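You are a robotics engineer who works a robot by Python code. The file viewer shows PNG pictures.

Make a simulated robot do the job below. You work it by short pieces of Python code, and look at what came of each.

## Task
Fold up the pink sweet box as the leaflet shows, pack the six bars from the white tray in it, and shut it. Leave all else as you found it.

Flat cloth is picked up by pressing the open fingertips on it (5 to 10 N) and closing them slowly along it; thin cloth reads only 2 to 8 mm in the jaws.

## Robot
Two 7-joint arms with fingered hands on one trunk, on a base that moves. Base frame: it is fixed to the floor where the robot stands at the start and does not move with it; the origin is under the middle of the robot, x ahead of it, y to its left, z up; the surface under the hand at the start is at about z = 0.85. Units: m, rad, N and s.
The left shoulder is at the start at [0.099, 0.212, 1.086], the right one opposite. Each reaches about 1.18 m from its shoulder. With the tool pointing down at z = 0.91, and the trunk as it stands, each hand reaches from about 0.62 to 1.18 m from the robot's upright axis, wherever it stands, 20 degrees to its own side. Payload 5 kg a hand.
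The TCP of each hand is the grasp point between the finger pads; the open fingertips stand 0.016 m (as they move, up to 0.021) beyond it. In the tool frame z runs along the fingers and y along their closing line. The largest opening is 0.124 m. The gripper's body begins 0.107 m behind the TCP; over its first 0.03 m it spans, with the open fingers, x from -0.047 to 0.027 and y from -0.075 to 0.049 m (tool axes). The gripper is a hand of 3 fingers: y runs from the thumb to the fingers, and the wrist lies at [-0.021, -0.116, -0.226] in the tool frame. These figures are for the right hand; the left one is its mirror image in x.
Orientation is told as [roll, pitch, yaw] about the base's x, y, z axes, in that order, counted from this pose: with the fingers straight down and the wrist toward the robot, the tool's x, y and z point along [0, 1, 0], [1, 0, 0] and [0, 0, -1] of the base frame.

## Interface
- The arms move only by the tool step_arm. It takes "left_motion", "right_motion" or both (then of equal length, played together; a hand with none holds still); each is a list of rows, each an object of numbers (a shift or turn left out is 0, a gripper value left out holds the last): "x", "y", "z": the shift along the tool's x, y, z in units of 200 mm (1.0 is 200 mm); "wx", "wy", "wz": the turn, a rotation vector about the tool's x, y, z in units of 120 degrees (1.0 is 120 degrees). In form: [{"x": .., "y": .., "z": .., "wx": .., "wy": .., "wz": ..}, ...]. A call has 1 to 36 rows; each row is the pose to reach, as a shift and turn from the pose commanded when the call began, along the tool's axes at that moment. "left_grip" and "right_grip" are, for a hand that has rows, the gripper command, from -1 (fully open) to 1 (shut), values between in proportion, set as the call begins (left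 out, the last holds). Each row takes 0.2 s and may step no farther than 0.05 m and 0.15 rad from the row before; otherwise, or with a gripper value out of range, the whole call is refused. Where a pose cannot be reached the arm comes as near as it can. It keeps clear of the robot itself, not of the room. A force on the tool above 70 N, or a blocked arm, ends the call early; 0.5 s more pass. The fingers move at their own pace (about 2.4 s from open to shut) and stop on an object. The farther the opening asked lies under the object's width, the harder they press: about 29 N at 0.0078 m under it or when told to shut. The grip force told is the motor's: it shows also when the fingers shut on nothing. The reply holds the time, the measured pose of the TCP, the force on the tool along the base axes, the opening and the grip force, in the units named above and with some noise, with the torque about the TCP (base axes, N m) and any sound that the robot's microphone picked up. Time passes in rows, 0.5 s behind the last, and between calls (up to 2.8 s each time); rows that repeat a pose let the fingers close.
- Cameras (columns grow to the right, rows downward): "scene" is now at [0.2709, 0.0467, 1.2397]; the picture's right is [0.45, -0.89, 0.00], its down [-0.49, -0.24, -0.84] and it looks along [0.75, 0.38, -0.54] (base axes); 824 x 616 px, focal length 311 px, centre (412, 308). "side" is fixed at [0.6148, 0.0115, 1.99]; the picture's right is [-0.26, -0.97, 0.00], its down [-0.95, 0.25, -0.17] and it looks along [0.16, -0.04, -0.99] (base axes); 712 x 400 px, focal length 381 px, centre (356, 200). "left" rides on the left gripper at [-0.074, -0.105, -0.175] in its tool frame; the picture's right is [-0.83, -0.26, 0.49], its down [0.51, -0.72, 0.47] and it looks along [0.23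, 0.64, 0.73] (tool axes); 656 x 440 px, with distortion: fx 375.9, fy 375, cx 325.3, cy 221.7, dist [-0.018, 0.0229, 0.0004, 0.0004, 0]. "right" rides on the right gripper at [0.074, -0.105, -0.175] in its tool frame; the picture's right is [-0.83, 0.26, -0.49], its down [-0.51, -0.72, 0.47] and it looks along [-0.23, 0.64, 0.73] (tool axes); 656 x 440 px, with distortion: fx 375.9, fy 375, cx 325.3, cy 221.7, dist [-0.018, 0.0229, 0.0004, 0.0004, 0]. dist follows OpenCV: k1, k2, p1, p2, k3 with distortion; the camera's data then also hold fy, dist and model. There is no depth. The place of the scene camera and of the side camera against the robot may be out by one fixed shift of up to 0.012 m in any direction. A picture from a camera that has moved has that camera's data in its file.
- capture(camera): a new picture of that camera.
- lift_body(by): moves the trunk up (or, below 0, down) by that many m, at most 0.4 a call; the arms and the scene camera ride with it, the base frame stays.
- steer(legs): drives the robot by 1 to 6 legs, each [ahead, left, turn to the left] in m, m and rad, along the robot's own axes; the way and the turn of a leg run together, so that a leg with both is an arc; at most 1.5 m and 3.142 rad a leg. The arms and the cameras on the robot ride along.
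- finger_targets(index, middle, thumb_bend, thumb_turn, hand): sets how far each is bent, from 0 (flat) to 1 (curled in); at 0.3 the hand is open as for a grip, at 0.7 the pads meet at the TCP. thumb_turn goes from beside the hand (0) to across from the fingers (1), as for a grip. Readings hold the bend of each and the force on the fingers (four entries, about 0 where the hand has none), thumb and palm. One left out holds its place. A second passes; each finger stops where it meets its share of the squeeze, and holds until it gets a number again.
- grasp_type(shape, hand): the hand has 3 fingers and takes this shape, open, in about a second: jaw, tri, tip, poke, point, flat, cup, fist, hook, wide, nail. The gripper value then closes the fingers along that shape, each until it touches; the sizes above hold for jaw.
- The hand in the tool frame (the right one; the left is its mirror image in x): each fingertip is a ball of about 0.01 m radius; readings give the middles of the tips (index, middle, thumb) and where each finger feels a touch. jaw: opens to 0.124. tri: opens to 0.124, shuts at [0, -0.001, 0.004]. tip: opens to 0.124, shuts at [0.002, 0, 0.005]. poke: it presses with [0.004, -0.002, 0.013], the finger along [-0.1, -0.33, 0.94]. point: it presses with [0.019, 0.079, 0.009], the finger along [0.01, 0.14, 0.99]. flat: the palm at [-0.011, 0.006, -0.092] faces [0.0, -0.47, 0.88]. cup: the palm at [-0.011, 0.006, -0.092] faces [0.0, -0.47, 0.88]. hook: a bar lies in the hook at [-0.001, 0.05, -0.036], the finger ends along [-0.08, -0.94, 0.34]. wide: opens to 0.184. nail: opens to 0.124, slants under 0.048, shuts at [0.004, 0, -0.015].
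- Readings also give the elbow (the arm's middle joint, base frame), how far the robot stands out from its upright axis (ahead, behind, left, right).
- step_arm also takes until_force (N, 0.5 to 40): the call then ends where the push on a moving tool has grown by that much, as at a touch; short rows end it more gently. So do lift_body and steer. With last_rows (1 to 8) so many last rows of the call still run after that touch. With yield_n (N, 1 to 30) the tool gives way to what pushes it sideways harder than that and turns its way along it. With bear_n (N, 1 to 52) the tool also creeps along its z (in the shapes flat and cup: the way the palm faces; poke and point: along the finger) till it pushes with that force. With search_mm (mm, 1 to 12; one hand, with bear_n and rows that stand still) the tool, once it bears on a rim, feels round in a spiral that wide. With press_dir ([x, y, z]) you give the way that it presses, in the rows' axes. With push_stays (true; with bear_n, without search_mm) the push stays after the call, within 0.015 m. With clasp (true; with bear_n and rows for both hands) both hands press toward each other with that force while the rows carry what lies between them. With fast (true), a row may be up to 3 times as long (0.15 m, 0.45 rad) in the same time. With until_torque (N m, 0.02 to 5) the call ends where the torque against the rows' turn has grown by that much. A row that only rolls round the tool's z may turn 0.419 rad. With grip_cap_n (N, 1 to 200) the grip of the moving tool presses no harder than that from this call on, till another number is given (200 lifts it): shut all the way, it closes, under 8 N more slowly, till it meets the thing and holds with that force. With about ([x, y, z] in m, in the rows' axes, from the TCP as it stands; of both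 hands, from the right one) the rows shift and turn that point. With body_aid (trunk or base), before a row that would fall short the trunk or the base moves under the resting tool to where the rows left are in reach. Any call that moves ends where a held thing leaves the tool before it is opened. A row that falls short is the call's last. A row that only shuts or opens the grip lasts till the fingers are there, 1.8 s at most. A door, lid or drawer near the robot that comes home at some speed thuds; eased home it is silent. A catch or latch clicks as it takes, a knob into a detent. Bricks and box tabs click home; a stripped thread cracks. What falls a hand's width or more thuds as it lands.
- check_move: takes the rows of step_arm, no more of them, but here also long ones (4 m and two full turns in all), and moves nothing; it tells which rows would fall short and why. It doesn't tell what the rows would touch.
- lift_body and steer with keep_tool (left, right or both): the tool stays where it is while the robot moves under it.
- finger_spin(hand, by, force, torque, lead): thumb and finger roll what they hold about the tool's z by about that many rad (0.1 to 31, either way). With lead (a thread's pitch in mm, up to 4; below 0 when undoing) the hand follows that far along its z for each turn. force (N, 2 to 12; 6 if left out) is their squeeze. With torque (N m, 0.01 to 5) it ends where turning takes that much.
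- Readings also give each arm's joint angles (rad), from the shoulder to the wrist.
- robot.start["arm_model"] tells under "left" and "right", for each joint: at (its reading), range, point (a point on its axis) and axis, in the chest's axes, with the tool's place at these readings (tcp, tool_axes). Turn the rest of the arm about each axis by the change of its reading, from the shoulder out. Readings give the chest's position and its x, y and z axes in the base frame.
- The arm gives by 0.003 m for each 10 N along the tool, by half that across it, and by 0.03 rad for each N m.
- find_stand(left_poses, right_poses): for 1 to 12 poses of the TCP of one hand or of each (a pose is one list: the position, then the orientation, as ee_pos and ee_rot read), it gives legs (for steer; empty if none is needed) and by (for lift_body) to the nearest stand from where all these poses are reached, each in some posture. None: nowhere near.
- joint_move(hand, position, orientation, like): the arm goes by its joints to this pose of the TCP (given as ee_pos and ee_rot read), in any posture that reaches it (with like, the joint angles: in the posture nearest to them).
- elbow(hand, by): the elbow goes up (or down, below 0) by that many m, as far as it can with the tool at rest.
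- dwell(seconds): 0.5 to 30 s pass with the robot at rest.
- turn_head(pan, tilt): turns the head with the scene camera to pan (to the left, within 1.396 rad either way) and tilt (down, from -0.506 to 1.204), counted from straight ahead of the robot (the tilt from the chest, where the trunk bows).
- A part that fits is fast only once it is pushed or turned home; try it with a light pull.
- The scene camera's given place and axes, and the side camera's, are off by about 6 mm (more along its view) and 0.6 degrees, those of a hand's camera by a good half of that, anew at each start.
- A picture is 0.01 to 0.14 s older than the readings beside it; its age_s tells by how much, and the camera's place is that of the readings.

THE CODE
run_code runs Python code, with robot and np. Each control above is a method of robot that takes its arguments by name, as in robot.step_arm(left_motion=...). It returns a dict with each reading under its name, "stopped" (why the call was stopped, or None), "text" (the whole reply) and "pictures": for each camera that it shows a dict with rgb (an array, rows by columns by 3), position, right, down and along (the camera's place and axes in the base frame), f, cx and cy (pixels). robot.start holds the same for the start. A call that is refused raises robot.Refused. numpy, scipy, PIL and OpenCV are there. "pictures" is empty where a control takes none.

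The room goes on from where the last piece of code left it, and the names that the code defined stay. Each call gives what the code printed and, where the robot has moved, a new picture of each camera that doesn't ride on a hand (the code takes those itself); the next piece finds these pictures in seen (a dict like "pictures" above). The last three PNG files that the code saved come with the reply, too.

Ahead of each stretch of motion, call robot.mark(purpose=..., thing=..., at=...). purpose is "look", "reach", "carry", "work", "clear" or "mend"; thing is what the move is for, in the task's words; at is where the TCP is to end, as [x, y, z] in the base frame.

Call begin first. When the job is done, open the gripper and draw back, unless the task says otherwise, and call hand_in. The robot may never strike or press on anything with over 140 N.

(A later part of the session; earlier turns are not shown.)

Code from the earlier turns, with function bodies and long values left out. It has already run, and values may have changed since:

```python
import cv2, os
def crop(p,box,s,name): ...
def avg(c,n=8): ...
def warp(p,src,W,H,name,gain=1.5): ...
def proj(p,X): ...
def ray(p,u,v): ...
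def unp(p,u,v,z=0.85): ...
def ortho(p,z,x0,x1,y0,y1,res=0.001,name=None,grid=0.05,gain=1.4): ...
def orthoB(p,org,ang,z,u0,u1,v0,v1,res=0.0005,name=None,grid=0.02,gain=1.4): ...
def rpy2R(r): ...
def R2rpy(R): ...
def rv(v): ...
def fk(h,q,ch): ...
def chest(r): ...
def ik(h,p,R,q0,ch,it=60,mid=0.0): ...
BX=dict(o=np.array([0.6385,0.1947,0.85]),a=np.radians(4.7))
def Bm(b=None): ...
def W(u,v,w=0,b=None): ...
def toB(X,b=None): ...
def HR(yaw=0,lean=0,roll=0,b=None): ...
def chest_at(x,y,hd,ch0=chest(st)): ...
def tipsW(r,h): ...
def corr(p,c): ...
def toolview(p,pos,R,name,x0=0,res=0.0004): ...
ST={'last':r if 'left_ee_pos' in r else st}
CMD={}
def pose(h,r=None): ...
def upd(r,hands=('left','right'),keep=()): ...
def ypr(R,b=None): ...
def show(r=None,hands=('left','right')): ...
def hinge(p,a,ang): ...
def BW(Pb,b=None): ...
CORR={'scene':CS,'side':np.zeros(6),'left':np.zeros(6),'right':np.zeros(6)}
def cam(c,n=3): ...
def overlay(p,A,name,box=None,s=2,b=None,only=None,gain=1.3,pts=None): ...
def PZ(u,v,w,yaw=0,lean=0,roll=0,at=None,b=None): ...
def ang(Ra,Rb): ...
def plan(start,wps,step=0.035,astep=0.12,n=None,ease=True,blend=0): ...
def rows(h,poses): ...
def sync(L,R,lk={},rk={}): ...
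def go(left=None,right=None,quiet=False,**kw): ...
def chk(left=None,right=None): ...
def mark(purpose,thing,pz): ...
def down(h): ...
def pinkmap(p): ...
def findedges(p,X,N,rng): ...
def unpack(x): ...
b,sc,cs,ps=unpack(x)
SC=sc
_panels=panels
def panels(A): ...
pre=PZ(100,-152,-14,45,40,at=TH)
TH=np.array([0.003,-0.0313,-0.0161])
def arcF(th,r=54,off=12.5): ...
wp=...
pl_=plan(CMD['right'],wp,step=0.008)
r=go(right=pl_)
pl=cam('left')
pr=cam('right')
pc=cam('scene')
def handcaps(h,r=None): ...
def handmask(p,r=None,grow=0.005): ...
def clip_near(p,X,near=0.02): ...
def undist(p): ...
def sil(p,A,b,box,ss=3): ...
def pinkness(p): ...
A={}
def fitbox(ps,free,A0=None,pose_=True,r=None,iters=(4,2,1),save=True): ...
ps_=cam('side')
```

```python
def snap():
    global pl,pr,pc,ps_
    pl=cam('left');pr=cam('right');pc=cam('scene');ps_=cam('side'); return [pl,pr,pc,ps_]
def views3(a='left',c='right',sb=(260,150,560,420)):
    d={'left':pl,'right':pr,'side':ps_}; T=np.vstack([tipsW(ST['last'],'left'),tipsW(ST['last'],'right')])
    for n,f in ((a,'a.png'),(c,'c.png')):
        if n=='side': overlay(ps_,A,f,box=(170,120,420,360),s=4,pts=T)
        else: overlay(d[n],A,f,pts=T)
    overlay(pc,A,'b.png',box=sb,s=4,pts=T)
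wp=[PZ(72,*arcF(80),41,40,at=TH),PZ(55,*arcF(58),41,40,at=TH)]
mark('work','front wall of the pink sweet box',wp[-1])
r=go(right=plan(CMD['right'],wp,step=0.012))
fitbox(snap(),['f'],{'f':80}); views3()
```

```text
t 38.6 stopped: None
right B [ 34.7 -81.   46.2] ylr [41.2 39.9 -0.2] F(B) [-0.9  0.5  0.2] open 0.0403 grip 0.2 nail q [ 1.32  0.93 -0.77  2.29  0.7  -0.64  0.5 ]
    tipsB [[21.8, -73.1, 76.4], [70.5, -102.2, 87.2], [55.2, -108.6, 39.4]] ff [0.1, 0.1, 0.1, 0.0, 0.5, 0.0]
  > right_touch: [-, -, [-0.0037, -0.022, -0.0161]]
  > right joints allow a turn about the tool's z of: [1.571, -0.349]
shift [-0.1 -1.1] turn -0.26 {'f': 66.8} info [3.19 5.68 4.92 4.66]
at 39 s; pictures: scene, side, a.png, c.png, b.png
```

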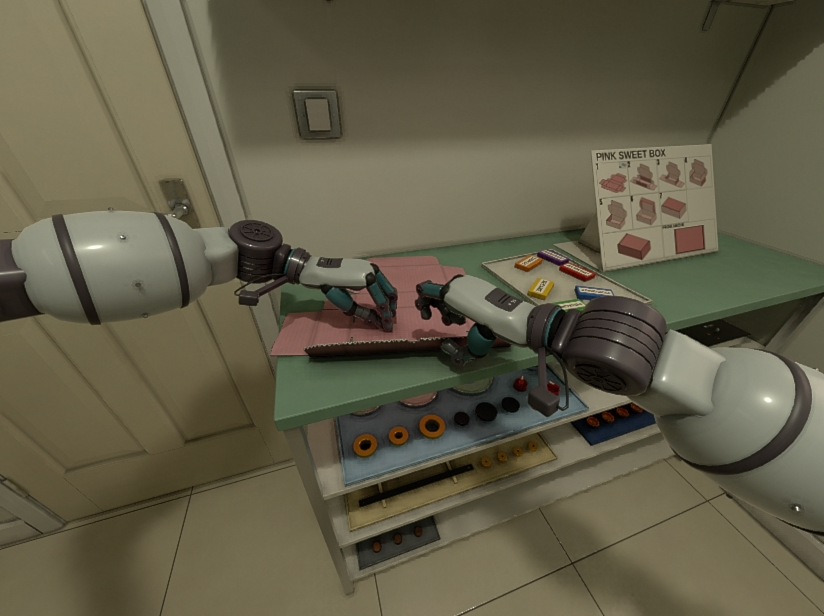

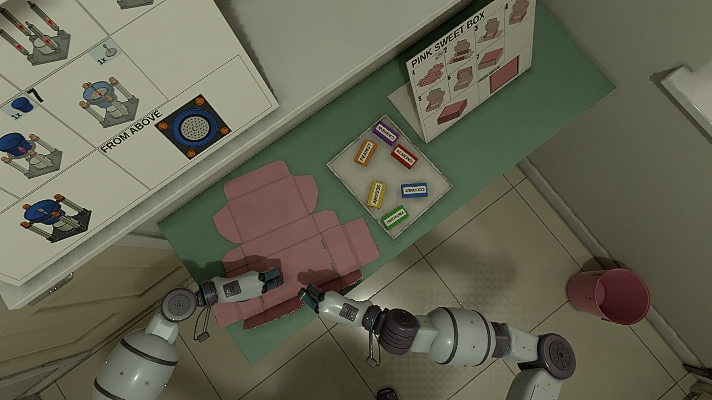

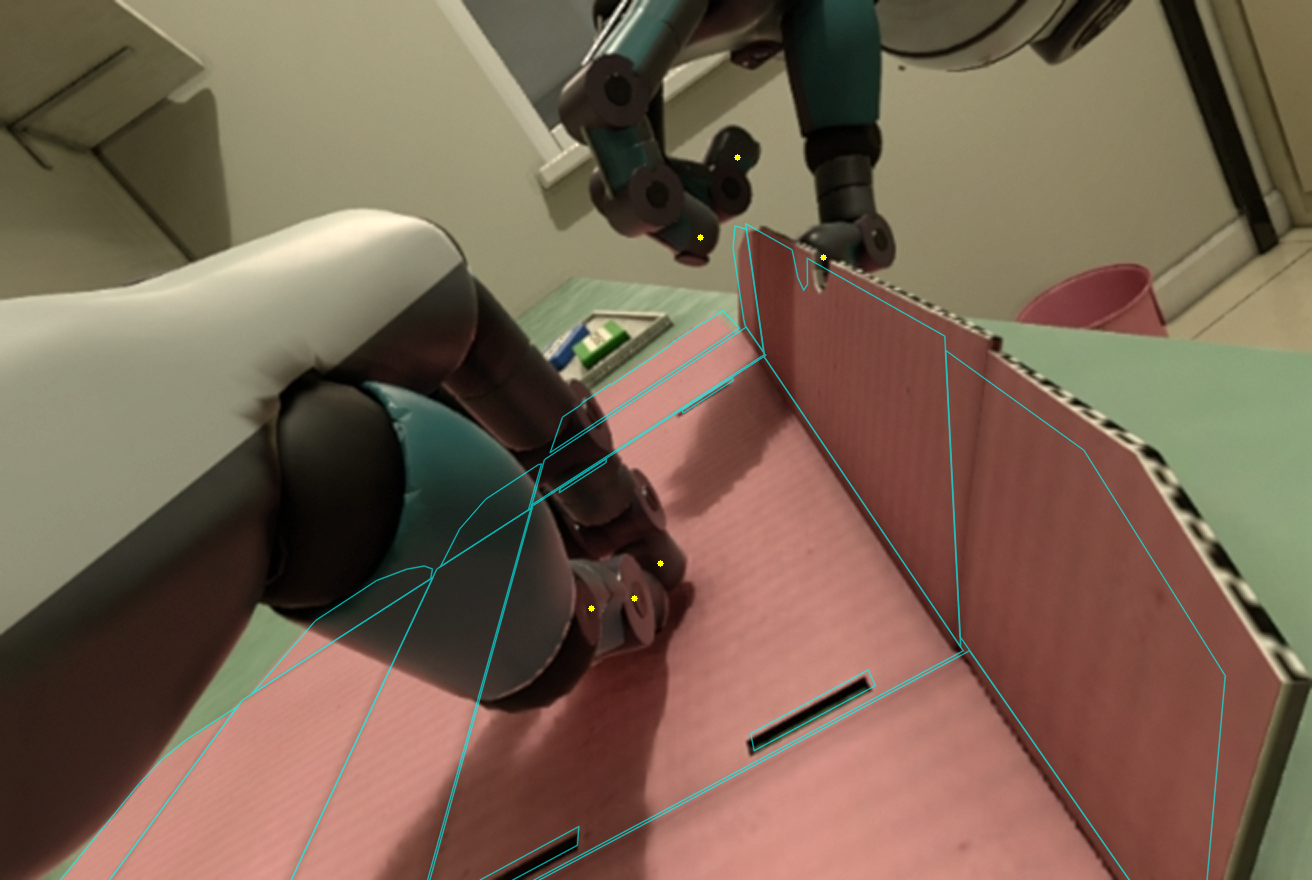

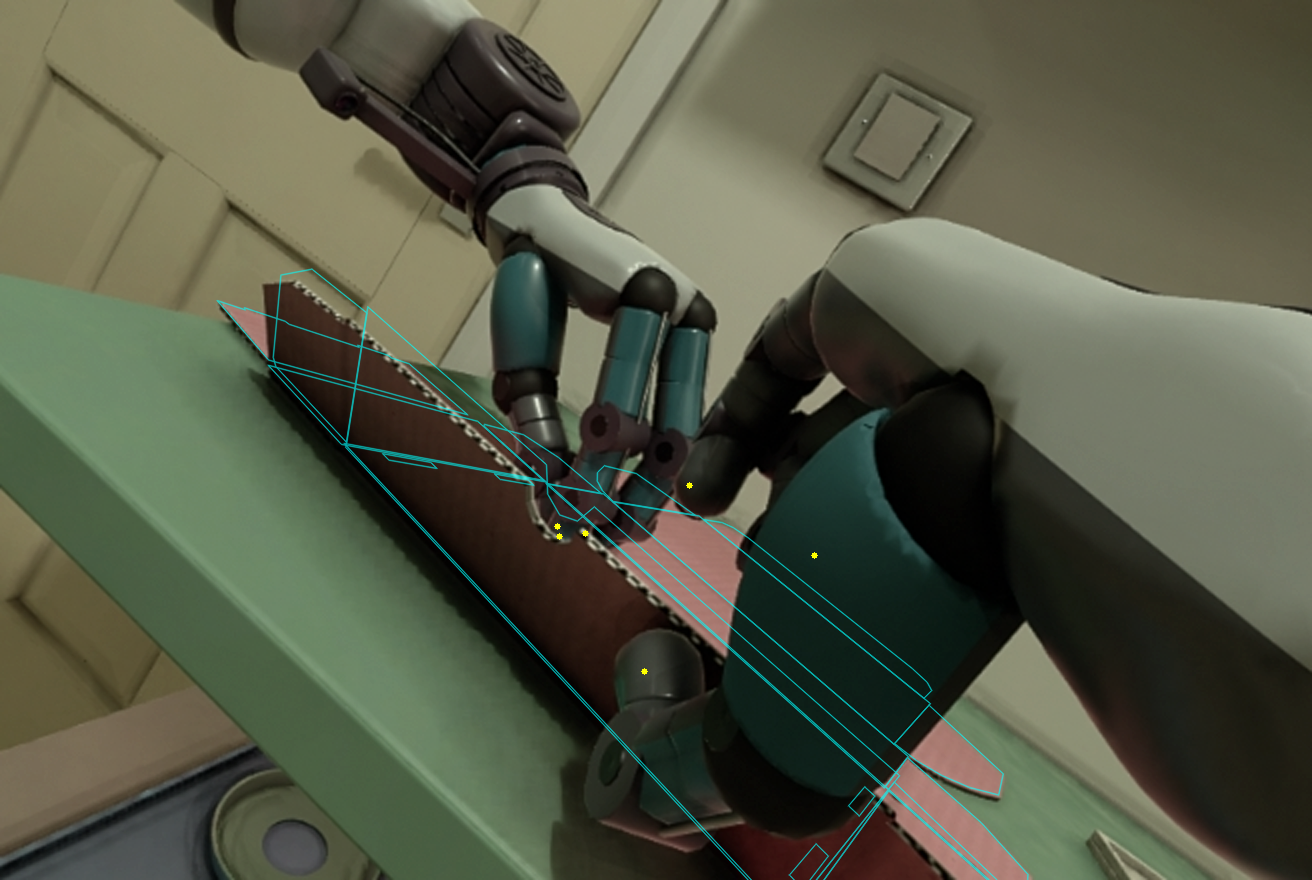

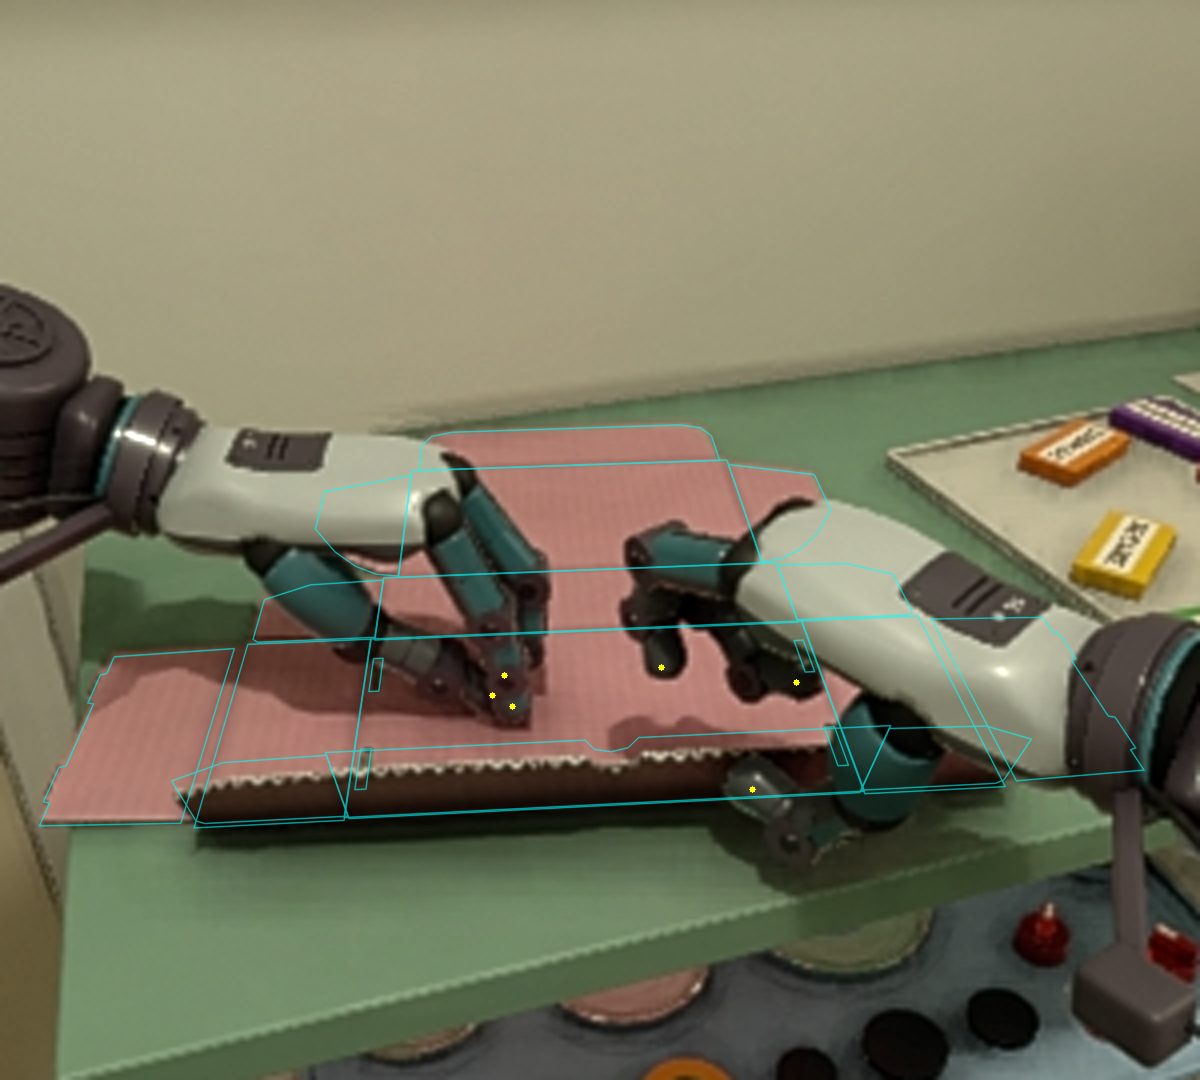

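```python
A['f']=58
def rot_about(pz,c,axis,deg):
    Q=rv(np.array(axis)*np.radians(deg)); return c+Q@(pz[0]-c),Q@pz[1]
CMD['left']=pose('left')
c=tipsW(ST['last'],'left')[1]
tgL=rot_about(CMD['left'],c,Bm()[:,0],-18)
pL=plan(CMD['left'],[tgL],astep=0.07,n=6)
wp=[PZ(55-0.18*(t-58),*arcF(t,52,13),41-(t-58)*0.32,40-(t-58)*0.34,at=TH) for t in list(range(68,146,11))]
pR=plan(CMD['right'],wp,step=0.01,astep=0.07)
chk(left=pL); chk(right=pR)
```

```text
6 rows: every row is in reach
left fingertips at the last pose, as now bent (base frame): [[0.623, 0.235, 0.866], [0.645, 0.241, 0.859], [0.631, 0.245, 0.862]]
13 rows: every row is in reach
right fingertips at the last pose, as now bent (base frame): [[0.668, 0.175, 0.904], [0.637, 0.144, 0.94], [0.613, 0.152, 0.896]]
at 39 s; pictures: scene, side
```

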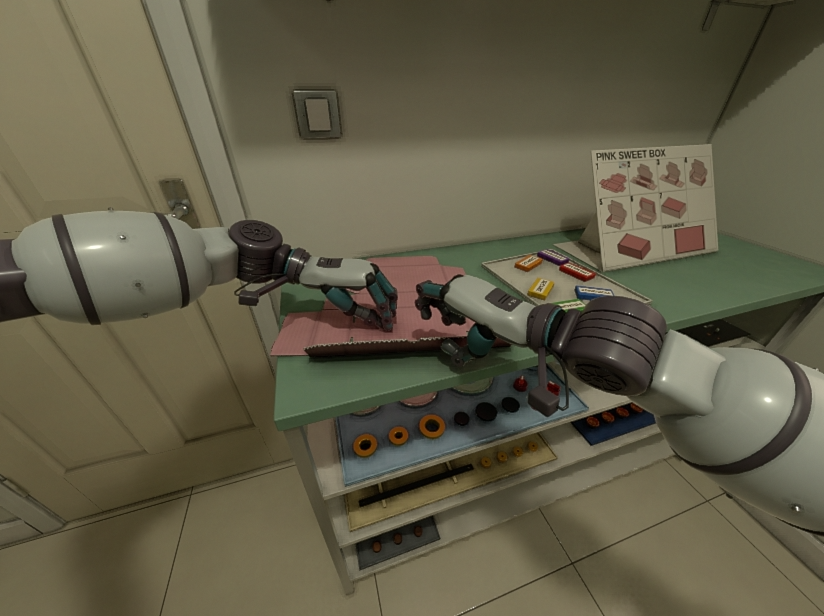

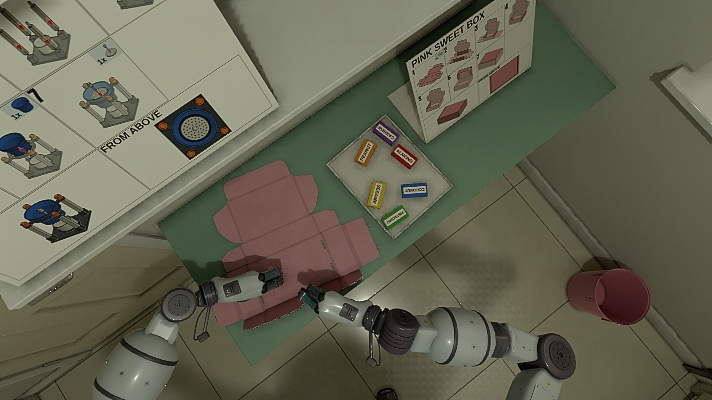

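```python
mark('work','base of the pink sweet box',tgL)
r=go(left=pL,bear_n=24,press_dir=down('left'),push_stays=True)
mark('work','front wall of the pink sweet box',wp[-1])
r=go(right=pR); show(hands=['left'])
fitbox(snap(),['f'],{'f':143}); views3()
```

```text
t 40.4 stopped: None
left B [-50.3   1.9  15.9] ylr [-83.9  30.4 -19.4] F(B) [-0.9  8.3 25.3] open 0.0001 grip 4.4 jaw q [-0.94  2.37  1.36  1.48  2.88 -0.94 -1.27]
    tipsB [[-42.2, -8.4, 16.4], [-44.2, 16.3, 10.4], [-53.3, 2.0, 11.2]] ff [0.1, 26.3, 0.2, 0.1, 0.0, 0.1]
  > left_touch: [-, [0.0205, 0.0002, 0.012], -]
  > right_touch: [-, -, [-0.0026, -0.0233, -0.0118]]
  > left joints allow a turn about the tool's z of: [0.698, -1.222]
t 43.4 stopped: None
right B [35.7 -3.1 35.2] ylr [12.9 10.5  0.3] F(B) [ 2.5 -7.7  4.1] open 0.0403 grip 0.0 nail q [ 1.63  0.6  -0.88  2.07  0.66 -1.51  0.79]
    tipsB [[25.2, 22.7, 54.5], [52.1, -13.9, 90.2], [41.4, -36.2, 46.4]] ff [0.1, 0.0, 0.1, 0.0, 11.2, 0.0]
  > left_touch: [-, [0.0183, 0.0004, 0.0121], -]
  > right_touch: [-, -, [-0.0039, -0.023, -0.0059]]
  > right joints allow a turn about the tool's z of: [1.92, -3.84]
t 43.4 stopped: None
left B [-49.6   0.9  16.5] ylr [-83.9  30.3 -19.3] F(B) [-1.2  7.3 22.3] open 0.0001 grip 4.8 jaw q [-0.95  2.37  1.37  1.48  2.86 -0.95 -1.26]
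    tipsB [[-41.4, -9.3, 17.0], [-43.5, 15.4, 11.0], [-52.5, 1.1, 11.8]] ff [0.0, 21.7, 0.0, 0.0, 0.0, 0.0]
  > left_touch: [-, [0.0183, 0.0004, 0.0121], -]
  > right_touch: [-, -, [-0.0039, -0.023, -0.0059]]
  > right joints allow a turn about the tool's z of: [1.92, -3.84]
shift [-0.2  0. ] turn 0.49 {'f': 144.1} info [1.85 3.9  2.82 0.1 ]
at 43 s; pictures: scene, side, a.png, c.png, b.png
```

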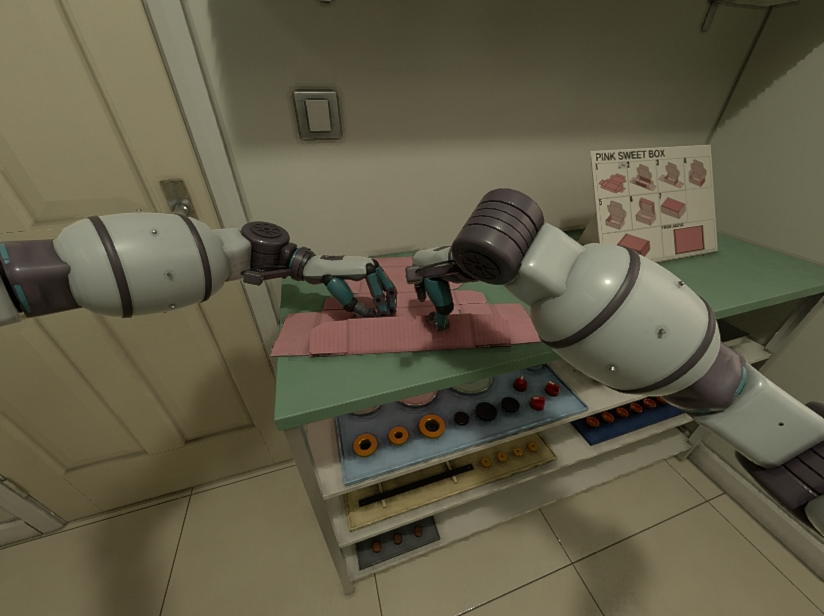

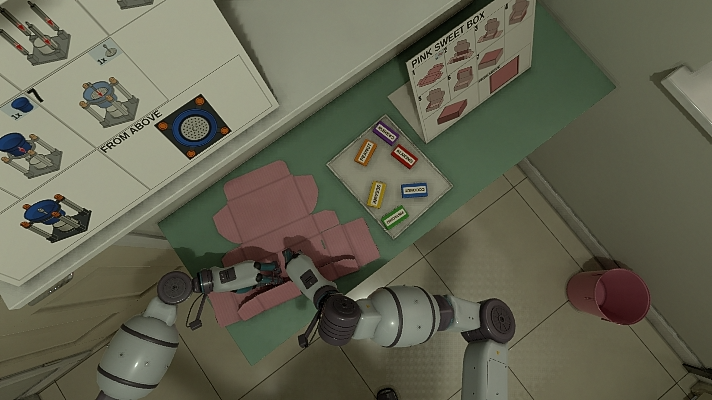

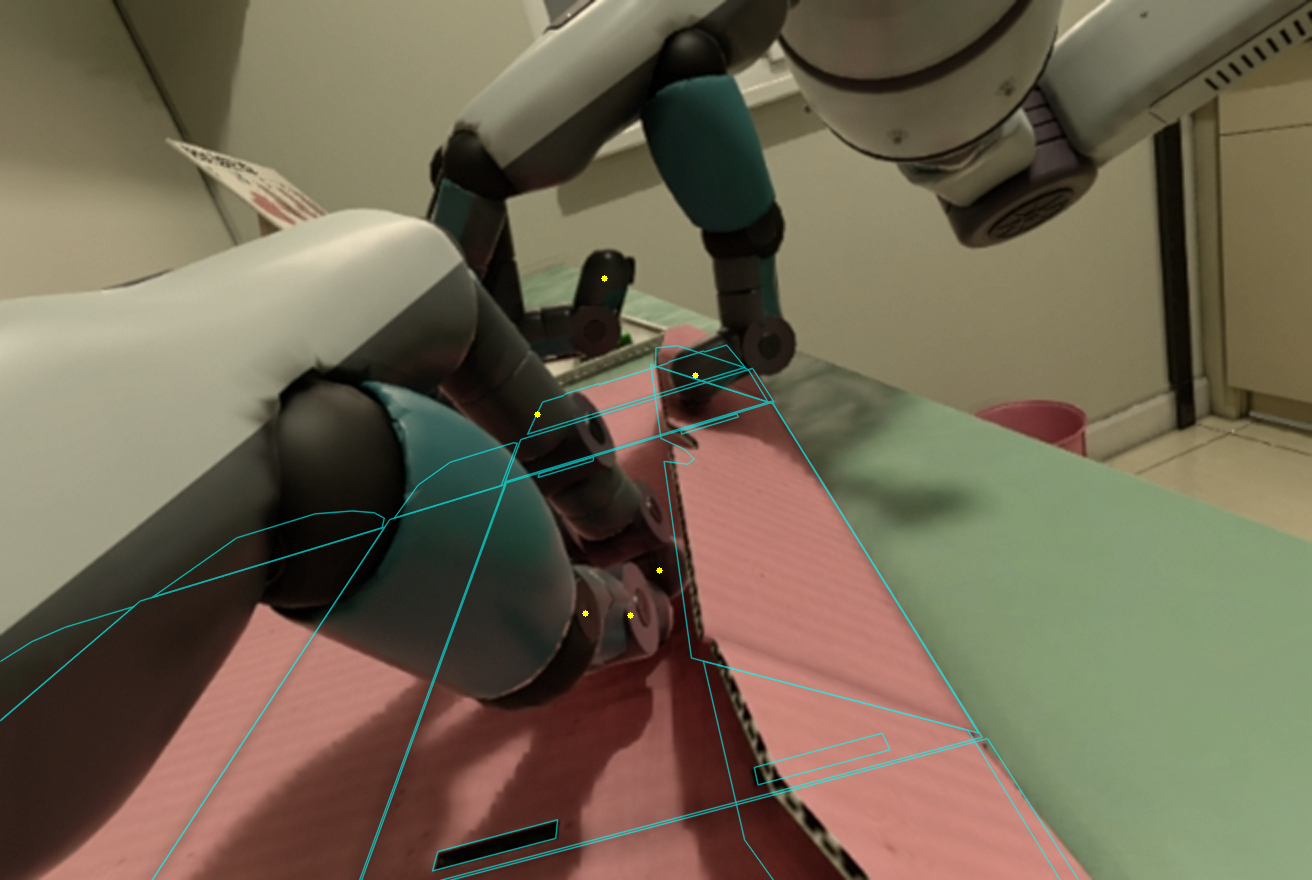

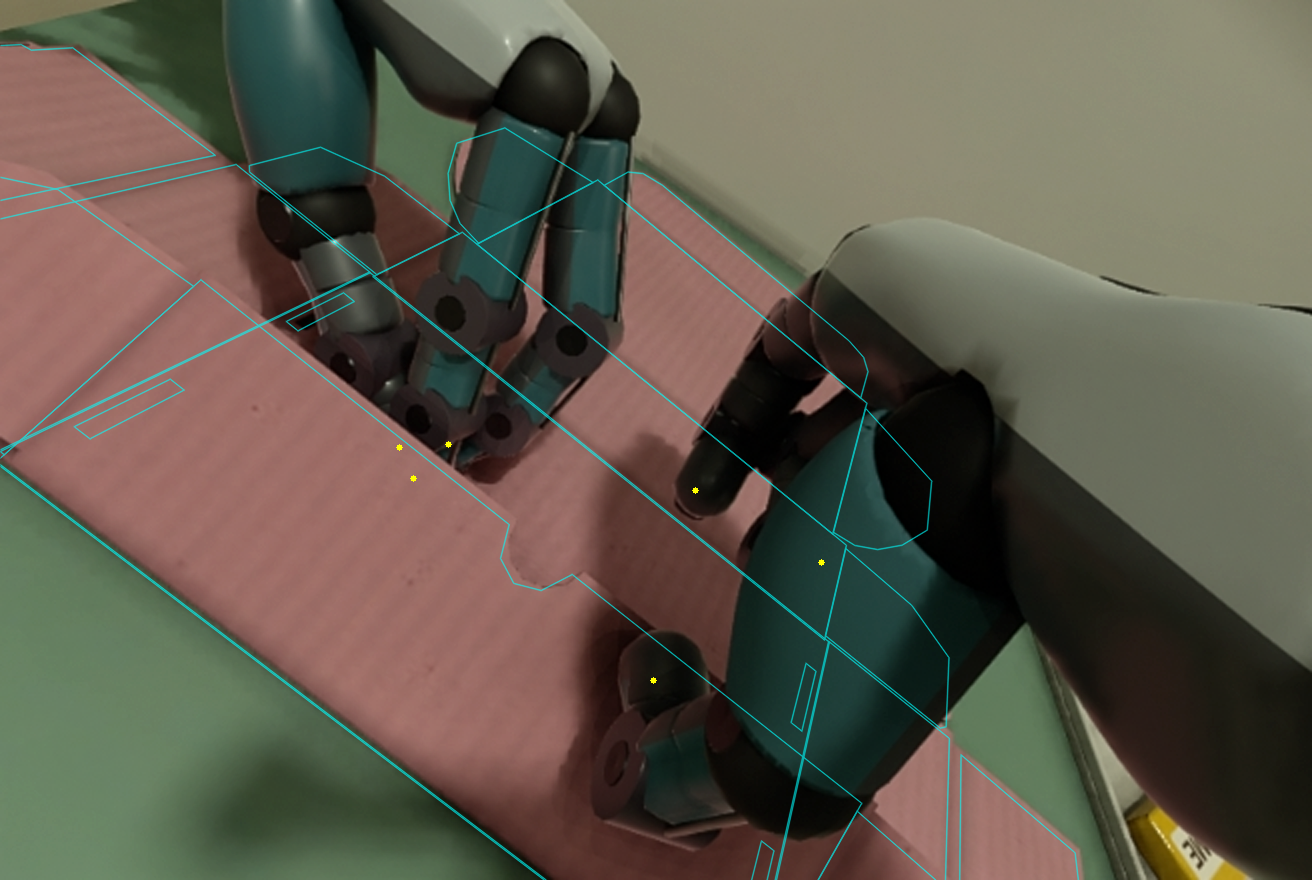

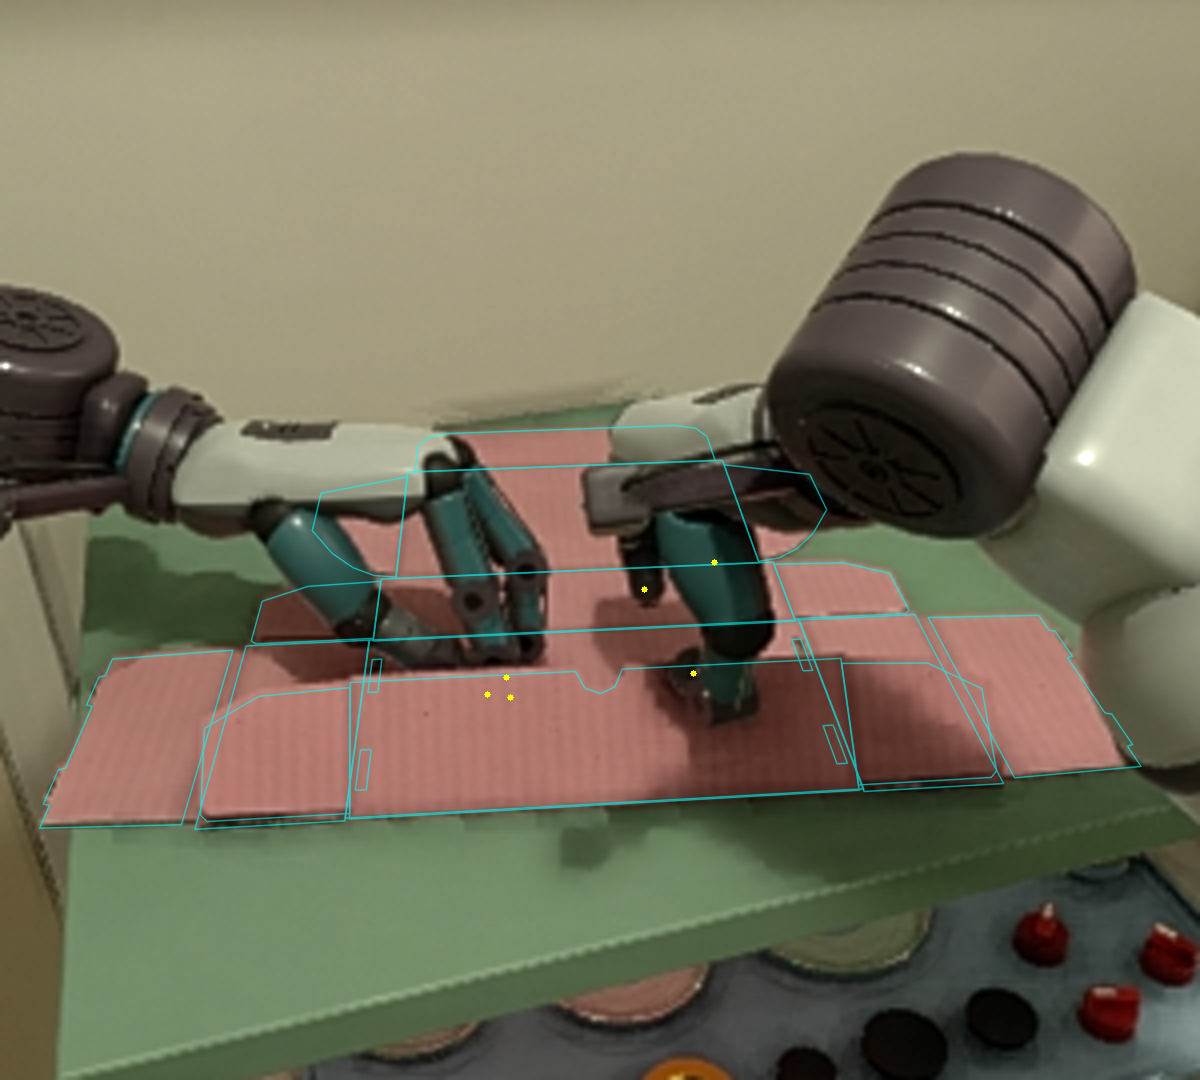

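```python
wp=[PZ(42+0.1*(145-t),*arcF(t,56,15),13,10,at=TH) for t in (130,110,90,70)]
mark('clear','front wall of the pink sweet box',wp[-1])
r=go(right=plan(CMD['right'],wp,step=0.014))
def scan(ps,k,vals,A0=None):
    A0=dict(A if A0 is None else A0); out=[]; D=[]
    for p in ps:
        p=undist(p); H,Wd=p['rgb'].shape[:2]; pk,s=pinkness(p); D.append((p,np.array([0,0,Wd,H]),pk,(~handmask(p))&(s>45),0.25 if p['name'] in('left','right') else 1))
    for v in vals:
        for kk in k.split('+'): A0[kk]=v
        out.append(sum(w*(((sil(p,A0,BX,box,1)-pk)*care)**2).sum() for p,box,pk,care,w in D))
    out=np.array(out); best=vals[int(out.argmin())]
    for kk in k.split('+'): A[kk]=best
    print(k,'best',best,(out-out.min()).round().astype(int).tolist()); return best
V=snap(); scan(V,'f',list(range(50,130,5))); fitbox(V,['f','efL','efR']); views3()
```

```text
t 45.2 stopped: None
right B [ 46.2 -68.2  39.2] ylr [13.1 10.1  0.2] F(B) [ 0.1 -0.6 -0.2] open 0.0403 grip 0.0 nail q [ 1.6   0.67 -0.86  2.24  0.68 -1.58  0.85]
    tipsB [[35.6, -42.4, 58.3], [62.4, -78.7, 94.3], [50.6, -101.9, 50.1]] ff [0.0, 0.0, 0.0, 0.1, 0.1, 0.0]
  > left_touch: [-, [0.0198, -0.0002, 0.0114], -]
  > right joints allow a turn about the tool's z of: [1.745, -4.014]
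f best 70 [2062, 1735, 1350, 766, 0, 82, 1479, 2969, 4496, 5907, 7306, 8626, 8801, 8799, 8798, 8798]
shift [-0.6  0.2] turn -0.16 {'f': 71.8, 'efL': -0.0, 'efR': -0.4} info [2.94 5.82 4.82 4.67 3.7  0.9 ]
at 45 s; pictures: scene, side, a.png, c.png, b.png
```

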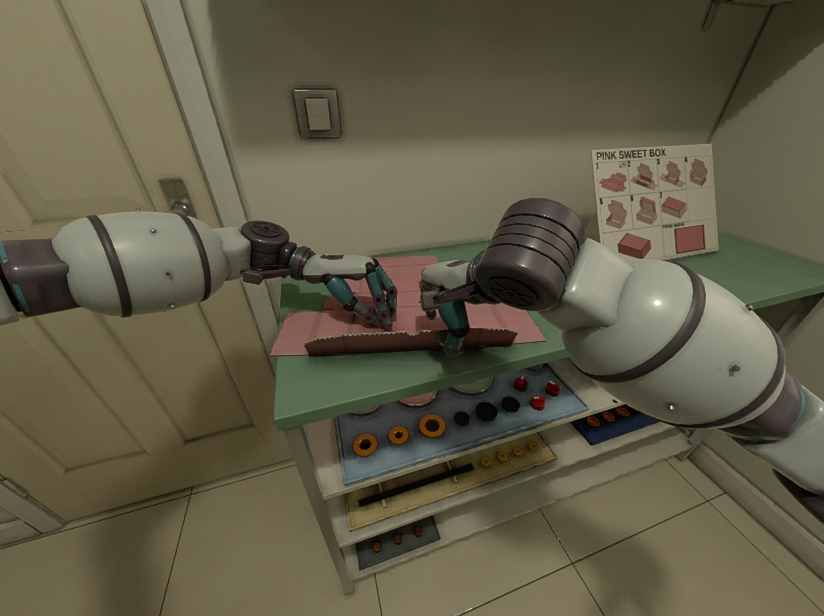

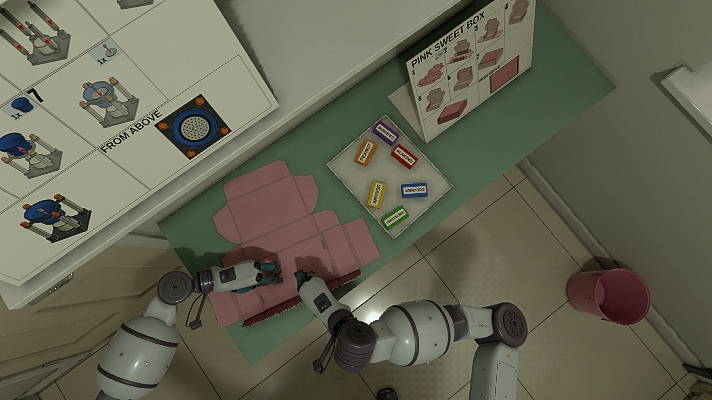

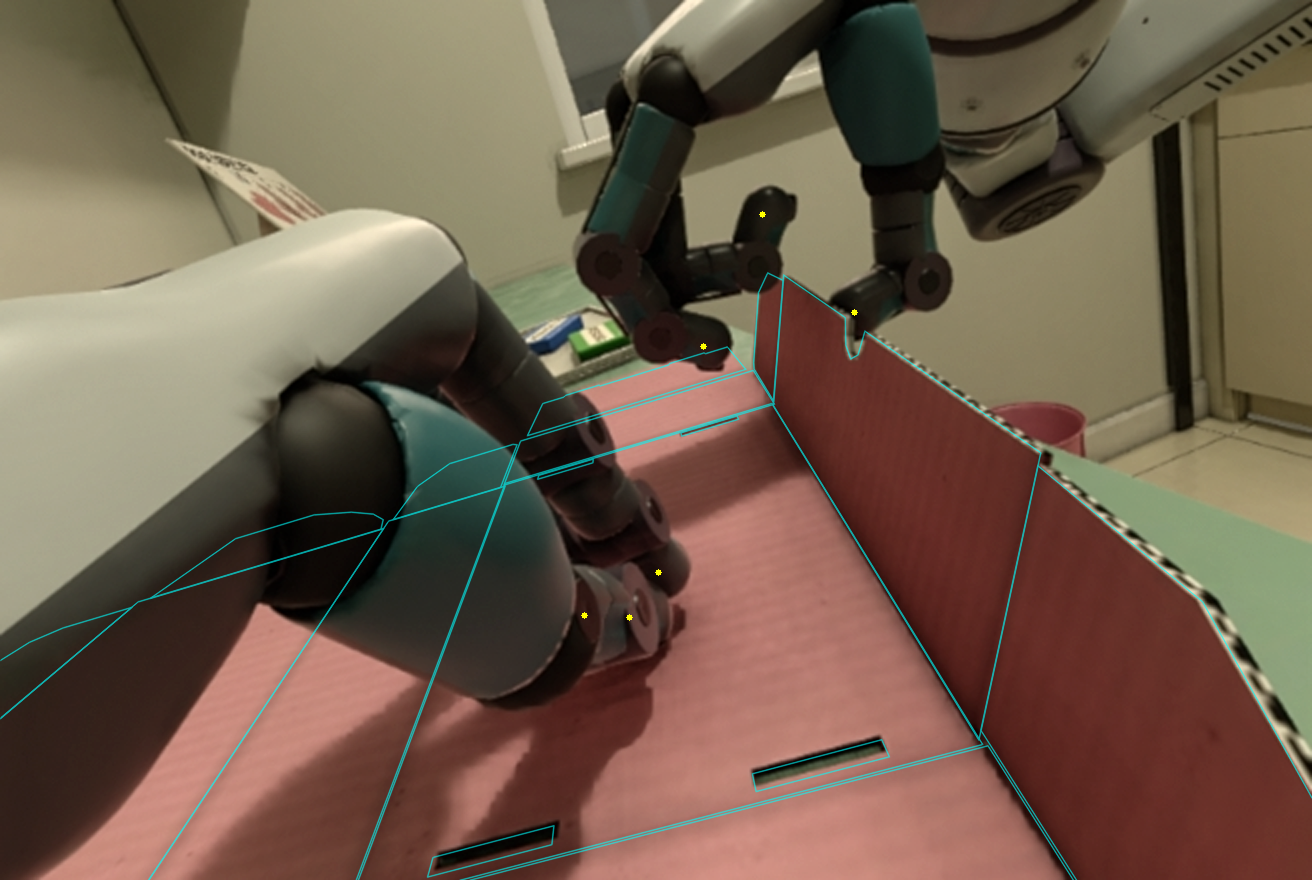

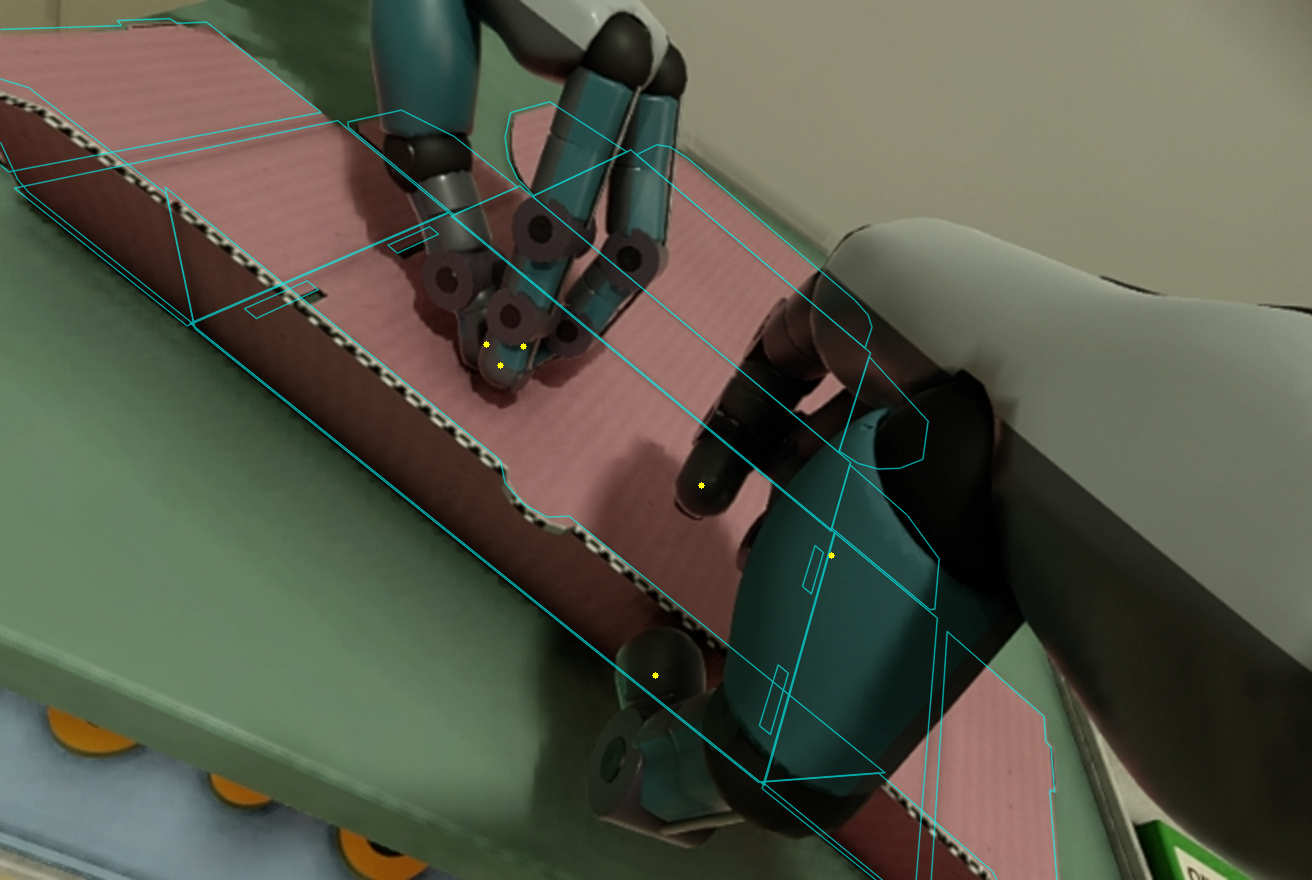

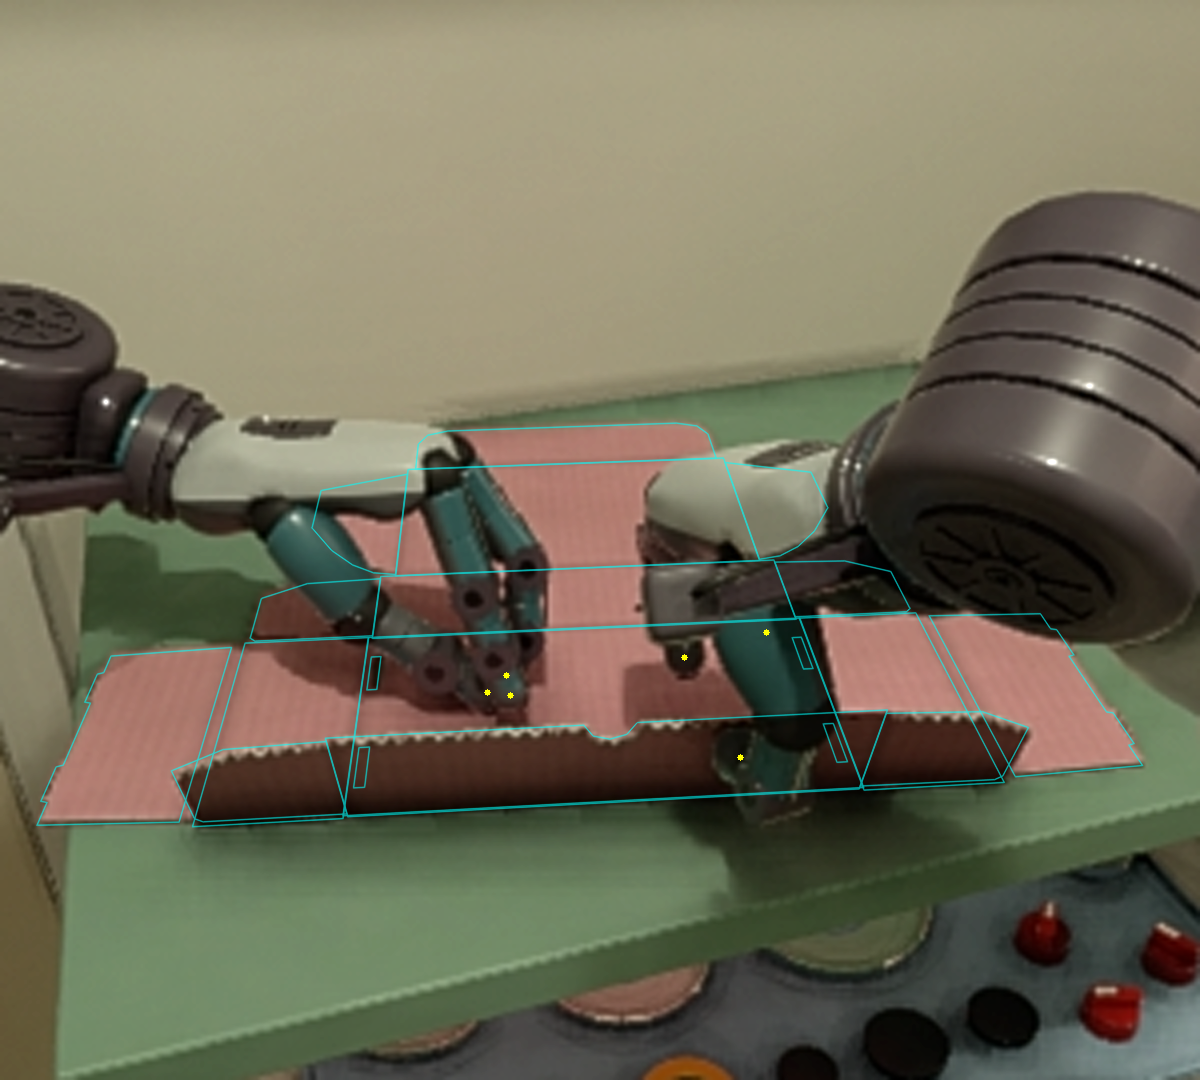

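```python
import re,json
def resync(h):
    r=robot.check_move(**{h+'_motion':[{}]}); m=re.search(r'\[\[.*\]\]',r['text']); T=np.array(json.loads(m.group(0)))
    d=(T-tipsW(ST['last'],h)).mean(0); p,R=pose(h); CMD[h]=(p+d,R); print(h,'commanded minus measured (B, mm)',(d@Bm()*1000).round(1))
resync('left')
def tilt(pz,deg,c=None): return rot_about(pz,pz[0] if c is None else c,Bm()[:,0],deg)
for nm,X in dict(t1=[0.417,0.369],t2=[0.885,0.556],t3=[0.666,-0.26]).items(): print(nm,toB(X+[0.8536]).round())
print([toB(unp(ps_,u,v,0.864)).round().tolist() for u,v in [(326,164.5),(385.5,114),(453,186),(394,239)]])
holdL=tilt(PZ(0,-30,24,-90,38),22)
THN=np.array([0.003,-0.0313+0.0079,-0.0161+0.0107])   # lip of the thumbnail
preR=PZ(166,208,20,90,-3,at=THN)
pL,pR=sync([tilt(PZ(-45,0,32,-87,31),-12),tilt(PZ(-25,-15,34,-90,35),8),holdL],[PZ(70,-55,110,25,10),PZ(150,130,90,70,3),preR],lk=dict(blend=2),rk=dict(blend=3))
chk(left=pL,right=pR)
ch=chest(ST['last']); q=np.array(ST['last']['right_joint angles'])
FT=np.array([0.012,0.13,-0.025])
for nm,pz in [('pre',preR),('bar0',PZ(165,210,13,90,48,at=FT)),('bar1',PZ(100,140,30,90,50,at=FT)),('bar2',PZ(100,83,52,98,52,at=FT)),('bar3',PZ(100,35,45,95,50,at=FT))]:
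    q,e,pts=ik('right',*pz,q,ch,it=100); print(nm,round(e,4),q.round(2),toB(pts[3]).round(),toB(pts[5]).round())
```

```text
left commanded minus measured (B, mm) [  0.9  -2.9 -12.5]
t1 [-204. -194.    0.]
t2 [-316.  298.    0.]
t3 [456. -45.   0.]
[[211.0, 253.0, 10.0], [440.0, 326.0, 10.0], [530.0, 41.0, 10.0], [305.0, -31.0, 10.0]]
15 rows: every row is in reach
left fingertips at the last pose, as now bent (base frame): [[0.603, 0.183, 0.873], [0.626, 0.189, 0.883], [0.613, 0.195, 0.874]]
right fingertips at the last pose, as now bent (base frame): [[0.862, 0.118, 0.879], [0.884, 0.089, 0.923], [0.873, 0.058, 0.885]]
pre 0.0 [ 2.1   0.18 -0.96  0.43  1.58 -1.63 -1.42] [ 258. -209.  204.] [247. 232. 245.]
bar0 0.0813 [ 1.91  0.27 -0.51  0.06  1.99 -1.82 -1.84] [ 330. -251.   92.] [462. 162.   1.]
bar1 0.0017 [ 1.84  0.24 -0.48  0.16  2.01 -1.79 -1.81] [ 292. -237.   97.] [411. 171. -29.]
bar2 0.0 [ 1.68  0.31 -0.43  0.54  2.07 -1.84 -1.62] [ 326. -275.   30.] [402. 159. -18.]
bar3 0.0 [ 1.46  0.43 -0.38  0.97  2.1  -1.7  -1.45] [ 374. -346.  -41.] [408.  95. -14.]
at 45 s; pictures: scene, side
```

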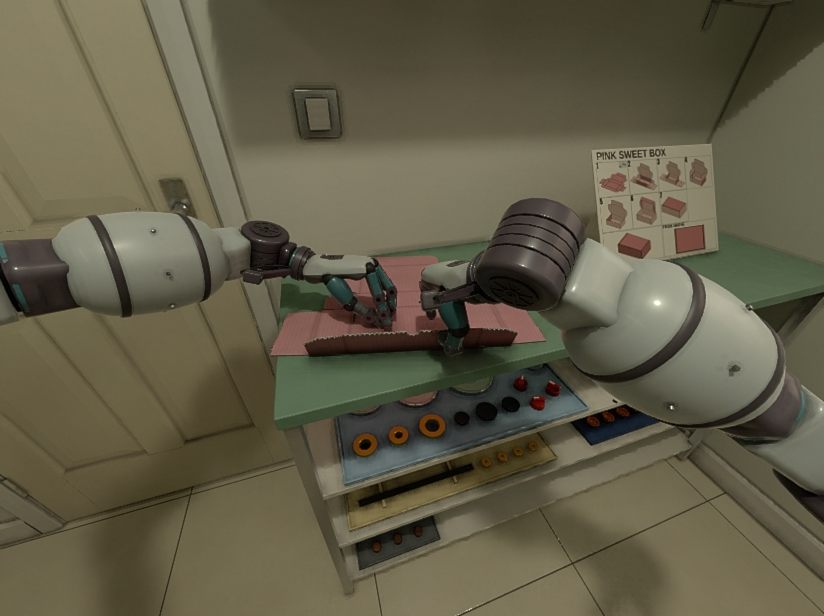

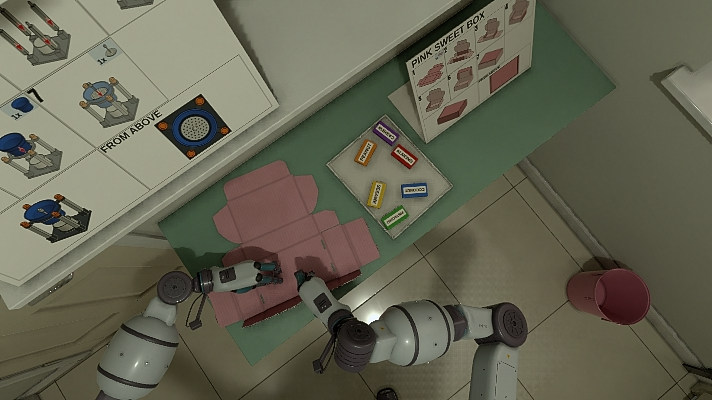

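```python
mark('reach','lid of the pink sweet box',preR)
r=go(left=pL,right=pR)
mark('work','base of the pink sweet box',PZ(0,-30,14))
r=go(left=[CMD['left']]*8,bear_n=21,press_dir=down('left'),push_stays=True)
mark('reach','lid of the pink sweet box',preR)
r=robot.finger_targets(index=0.92,hand='right'); ST['last']=r; show(); print(r['right_fingertips'],r['right_bend'])
V=snap(); fitbox(V,['f']); views3()
```

```text
t 48.9 stopped: None
left B [  1.6 -30.6  23.7] ylr [-105.4   34.4   25.6] F(B) [-1.4 -0.6  0.1] open 0.0001 grip 28.7 jaw q [-1.08  2.23  1.54  1.87  2.64 -0.45 -1.65]
    tipsB [[9.2, -38.5, 20.6], [6.3, -15.4, 28.3], [-0.3, -27.4, 22.4]] ff [0.0, 0.1, 0.0, 0.0, 0.0, 0.1]
right B [143.5 210.8  12.9] ylr [90.2 -2.9  0.2] F(B) [ 1.1 -0.7  1. ] open 0.0403 grip 0.1 nail q [ 2.08  0.18 -0.87  0.44  1.5  -1.66 -1.41]
    tipsB [[112.3, 206.3, 25.3], [144.6, 224.3, 69.7], [173.9, 207.6, 31.2]] ff [0.0, 0.0, 0.0, 0.1, 0.1, 0.0]
  > left joints allow a turn about the tool's z of: [2.618, -1.222]
  > right joints allow a turn about the tool's z of: [3.491, 0.0]
t 51.2 stopped: None
left B [  0.3 -32.5  12.6] ylr [-105.8   34.7   26.3] F(B) [-0.4 -1.2 21.3] open 0.0001 grip 4.9 jaw q [-1.12  2.23  1.56  1.87  2.64 -0.45 -1.69]
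    tipsB [[8.3, -40.5, 7.5], [8.2, -16.4, 18.0], [-0.9, -29.3, 13.0]] ff [0.0, 0.1, 0.1, 0.0, 41.4, 0.0]
  > left_touch: [-, -, [0.0009, 0.0003, 0.0083]]
  > left joints allow a turn about the tool's z of: [2.618, -1.222]
t 53.2 stopped: None
left B [ -0.  -32.5  12.6] ylr [-105.8   34.7   26.3] F(B) [ 0.8 -0.8 20.1] open 0.0001 grip 5.5 jaw q [-1.12  2.23  1.56  1.87  2.64 -0.45 -1.69]
    tipsB [[8.0, -41.1, 7.9], [7.9, -16.5, 18.0], [-0.1, -28.6, 12.0]] ff [0.1, 0.0, 0.0, 0.0, 42.7, 0.0]
right B [142.8 210.4  13.1] ylr [90.1 -3.   0.1] F(B) [-0.   0.4 -0.4] open 0.023 grip 0.1 fingers q [ 2.08  0.18 -0.87  0.43  1.5  -1.66 -1.42]
    tipsB [[157.1, 203.4, 65.4], [143.8, 223.8, 69.9], [173.2, 207.1, 31.4]] ff [0.0, 0.0, 0.0, 0.1, 0.0, 0.1]
  > left_touch: [-, -, [0.0017, 0.0002, 0.0079]]
[[0.0072, -0.017, -0.0515], [-0.0132, -0.004, -0.0567], [0.0034, -0.0313, -0.0167]] [0.92, 0.93, 0.5, 1.0]
shift [-17.4   3.8] turn -2.49 {'f': 70.9} info [3.37 4.4  4.16 1.3 ]
at 53 s; pictures: scene, side, a.png, c.png, b.png
```

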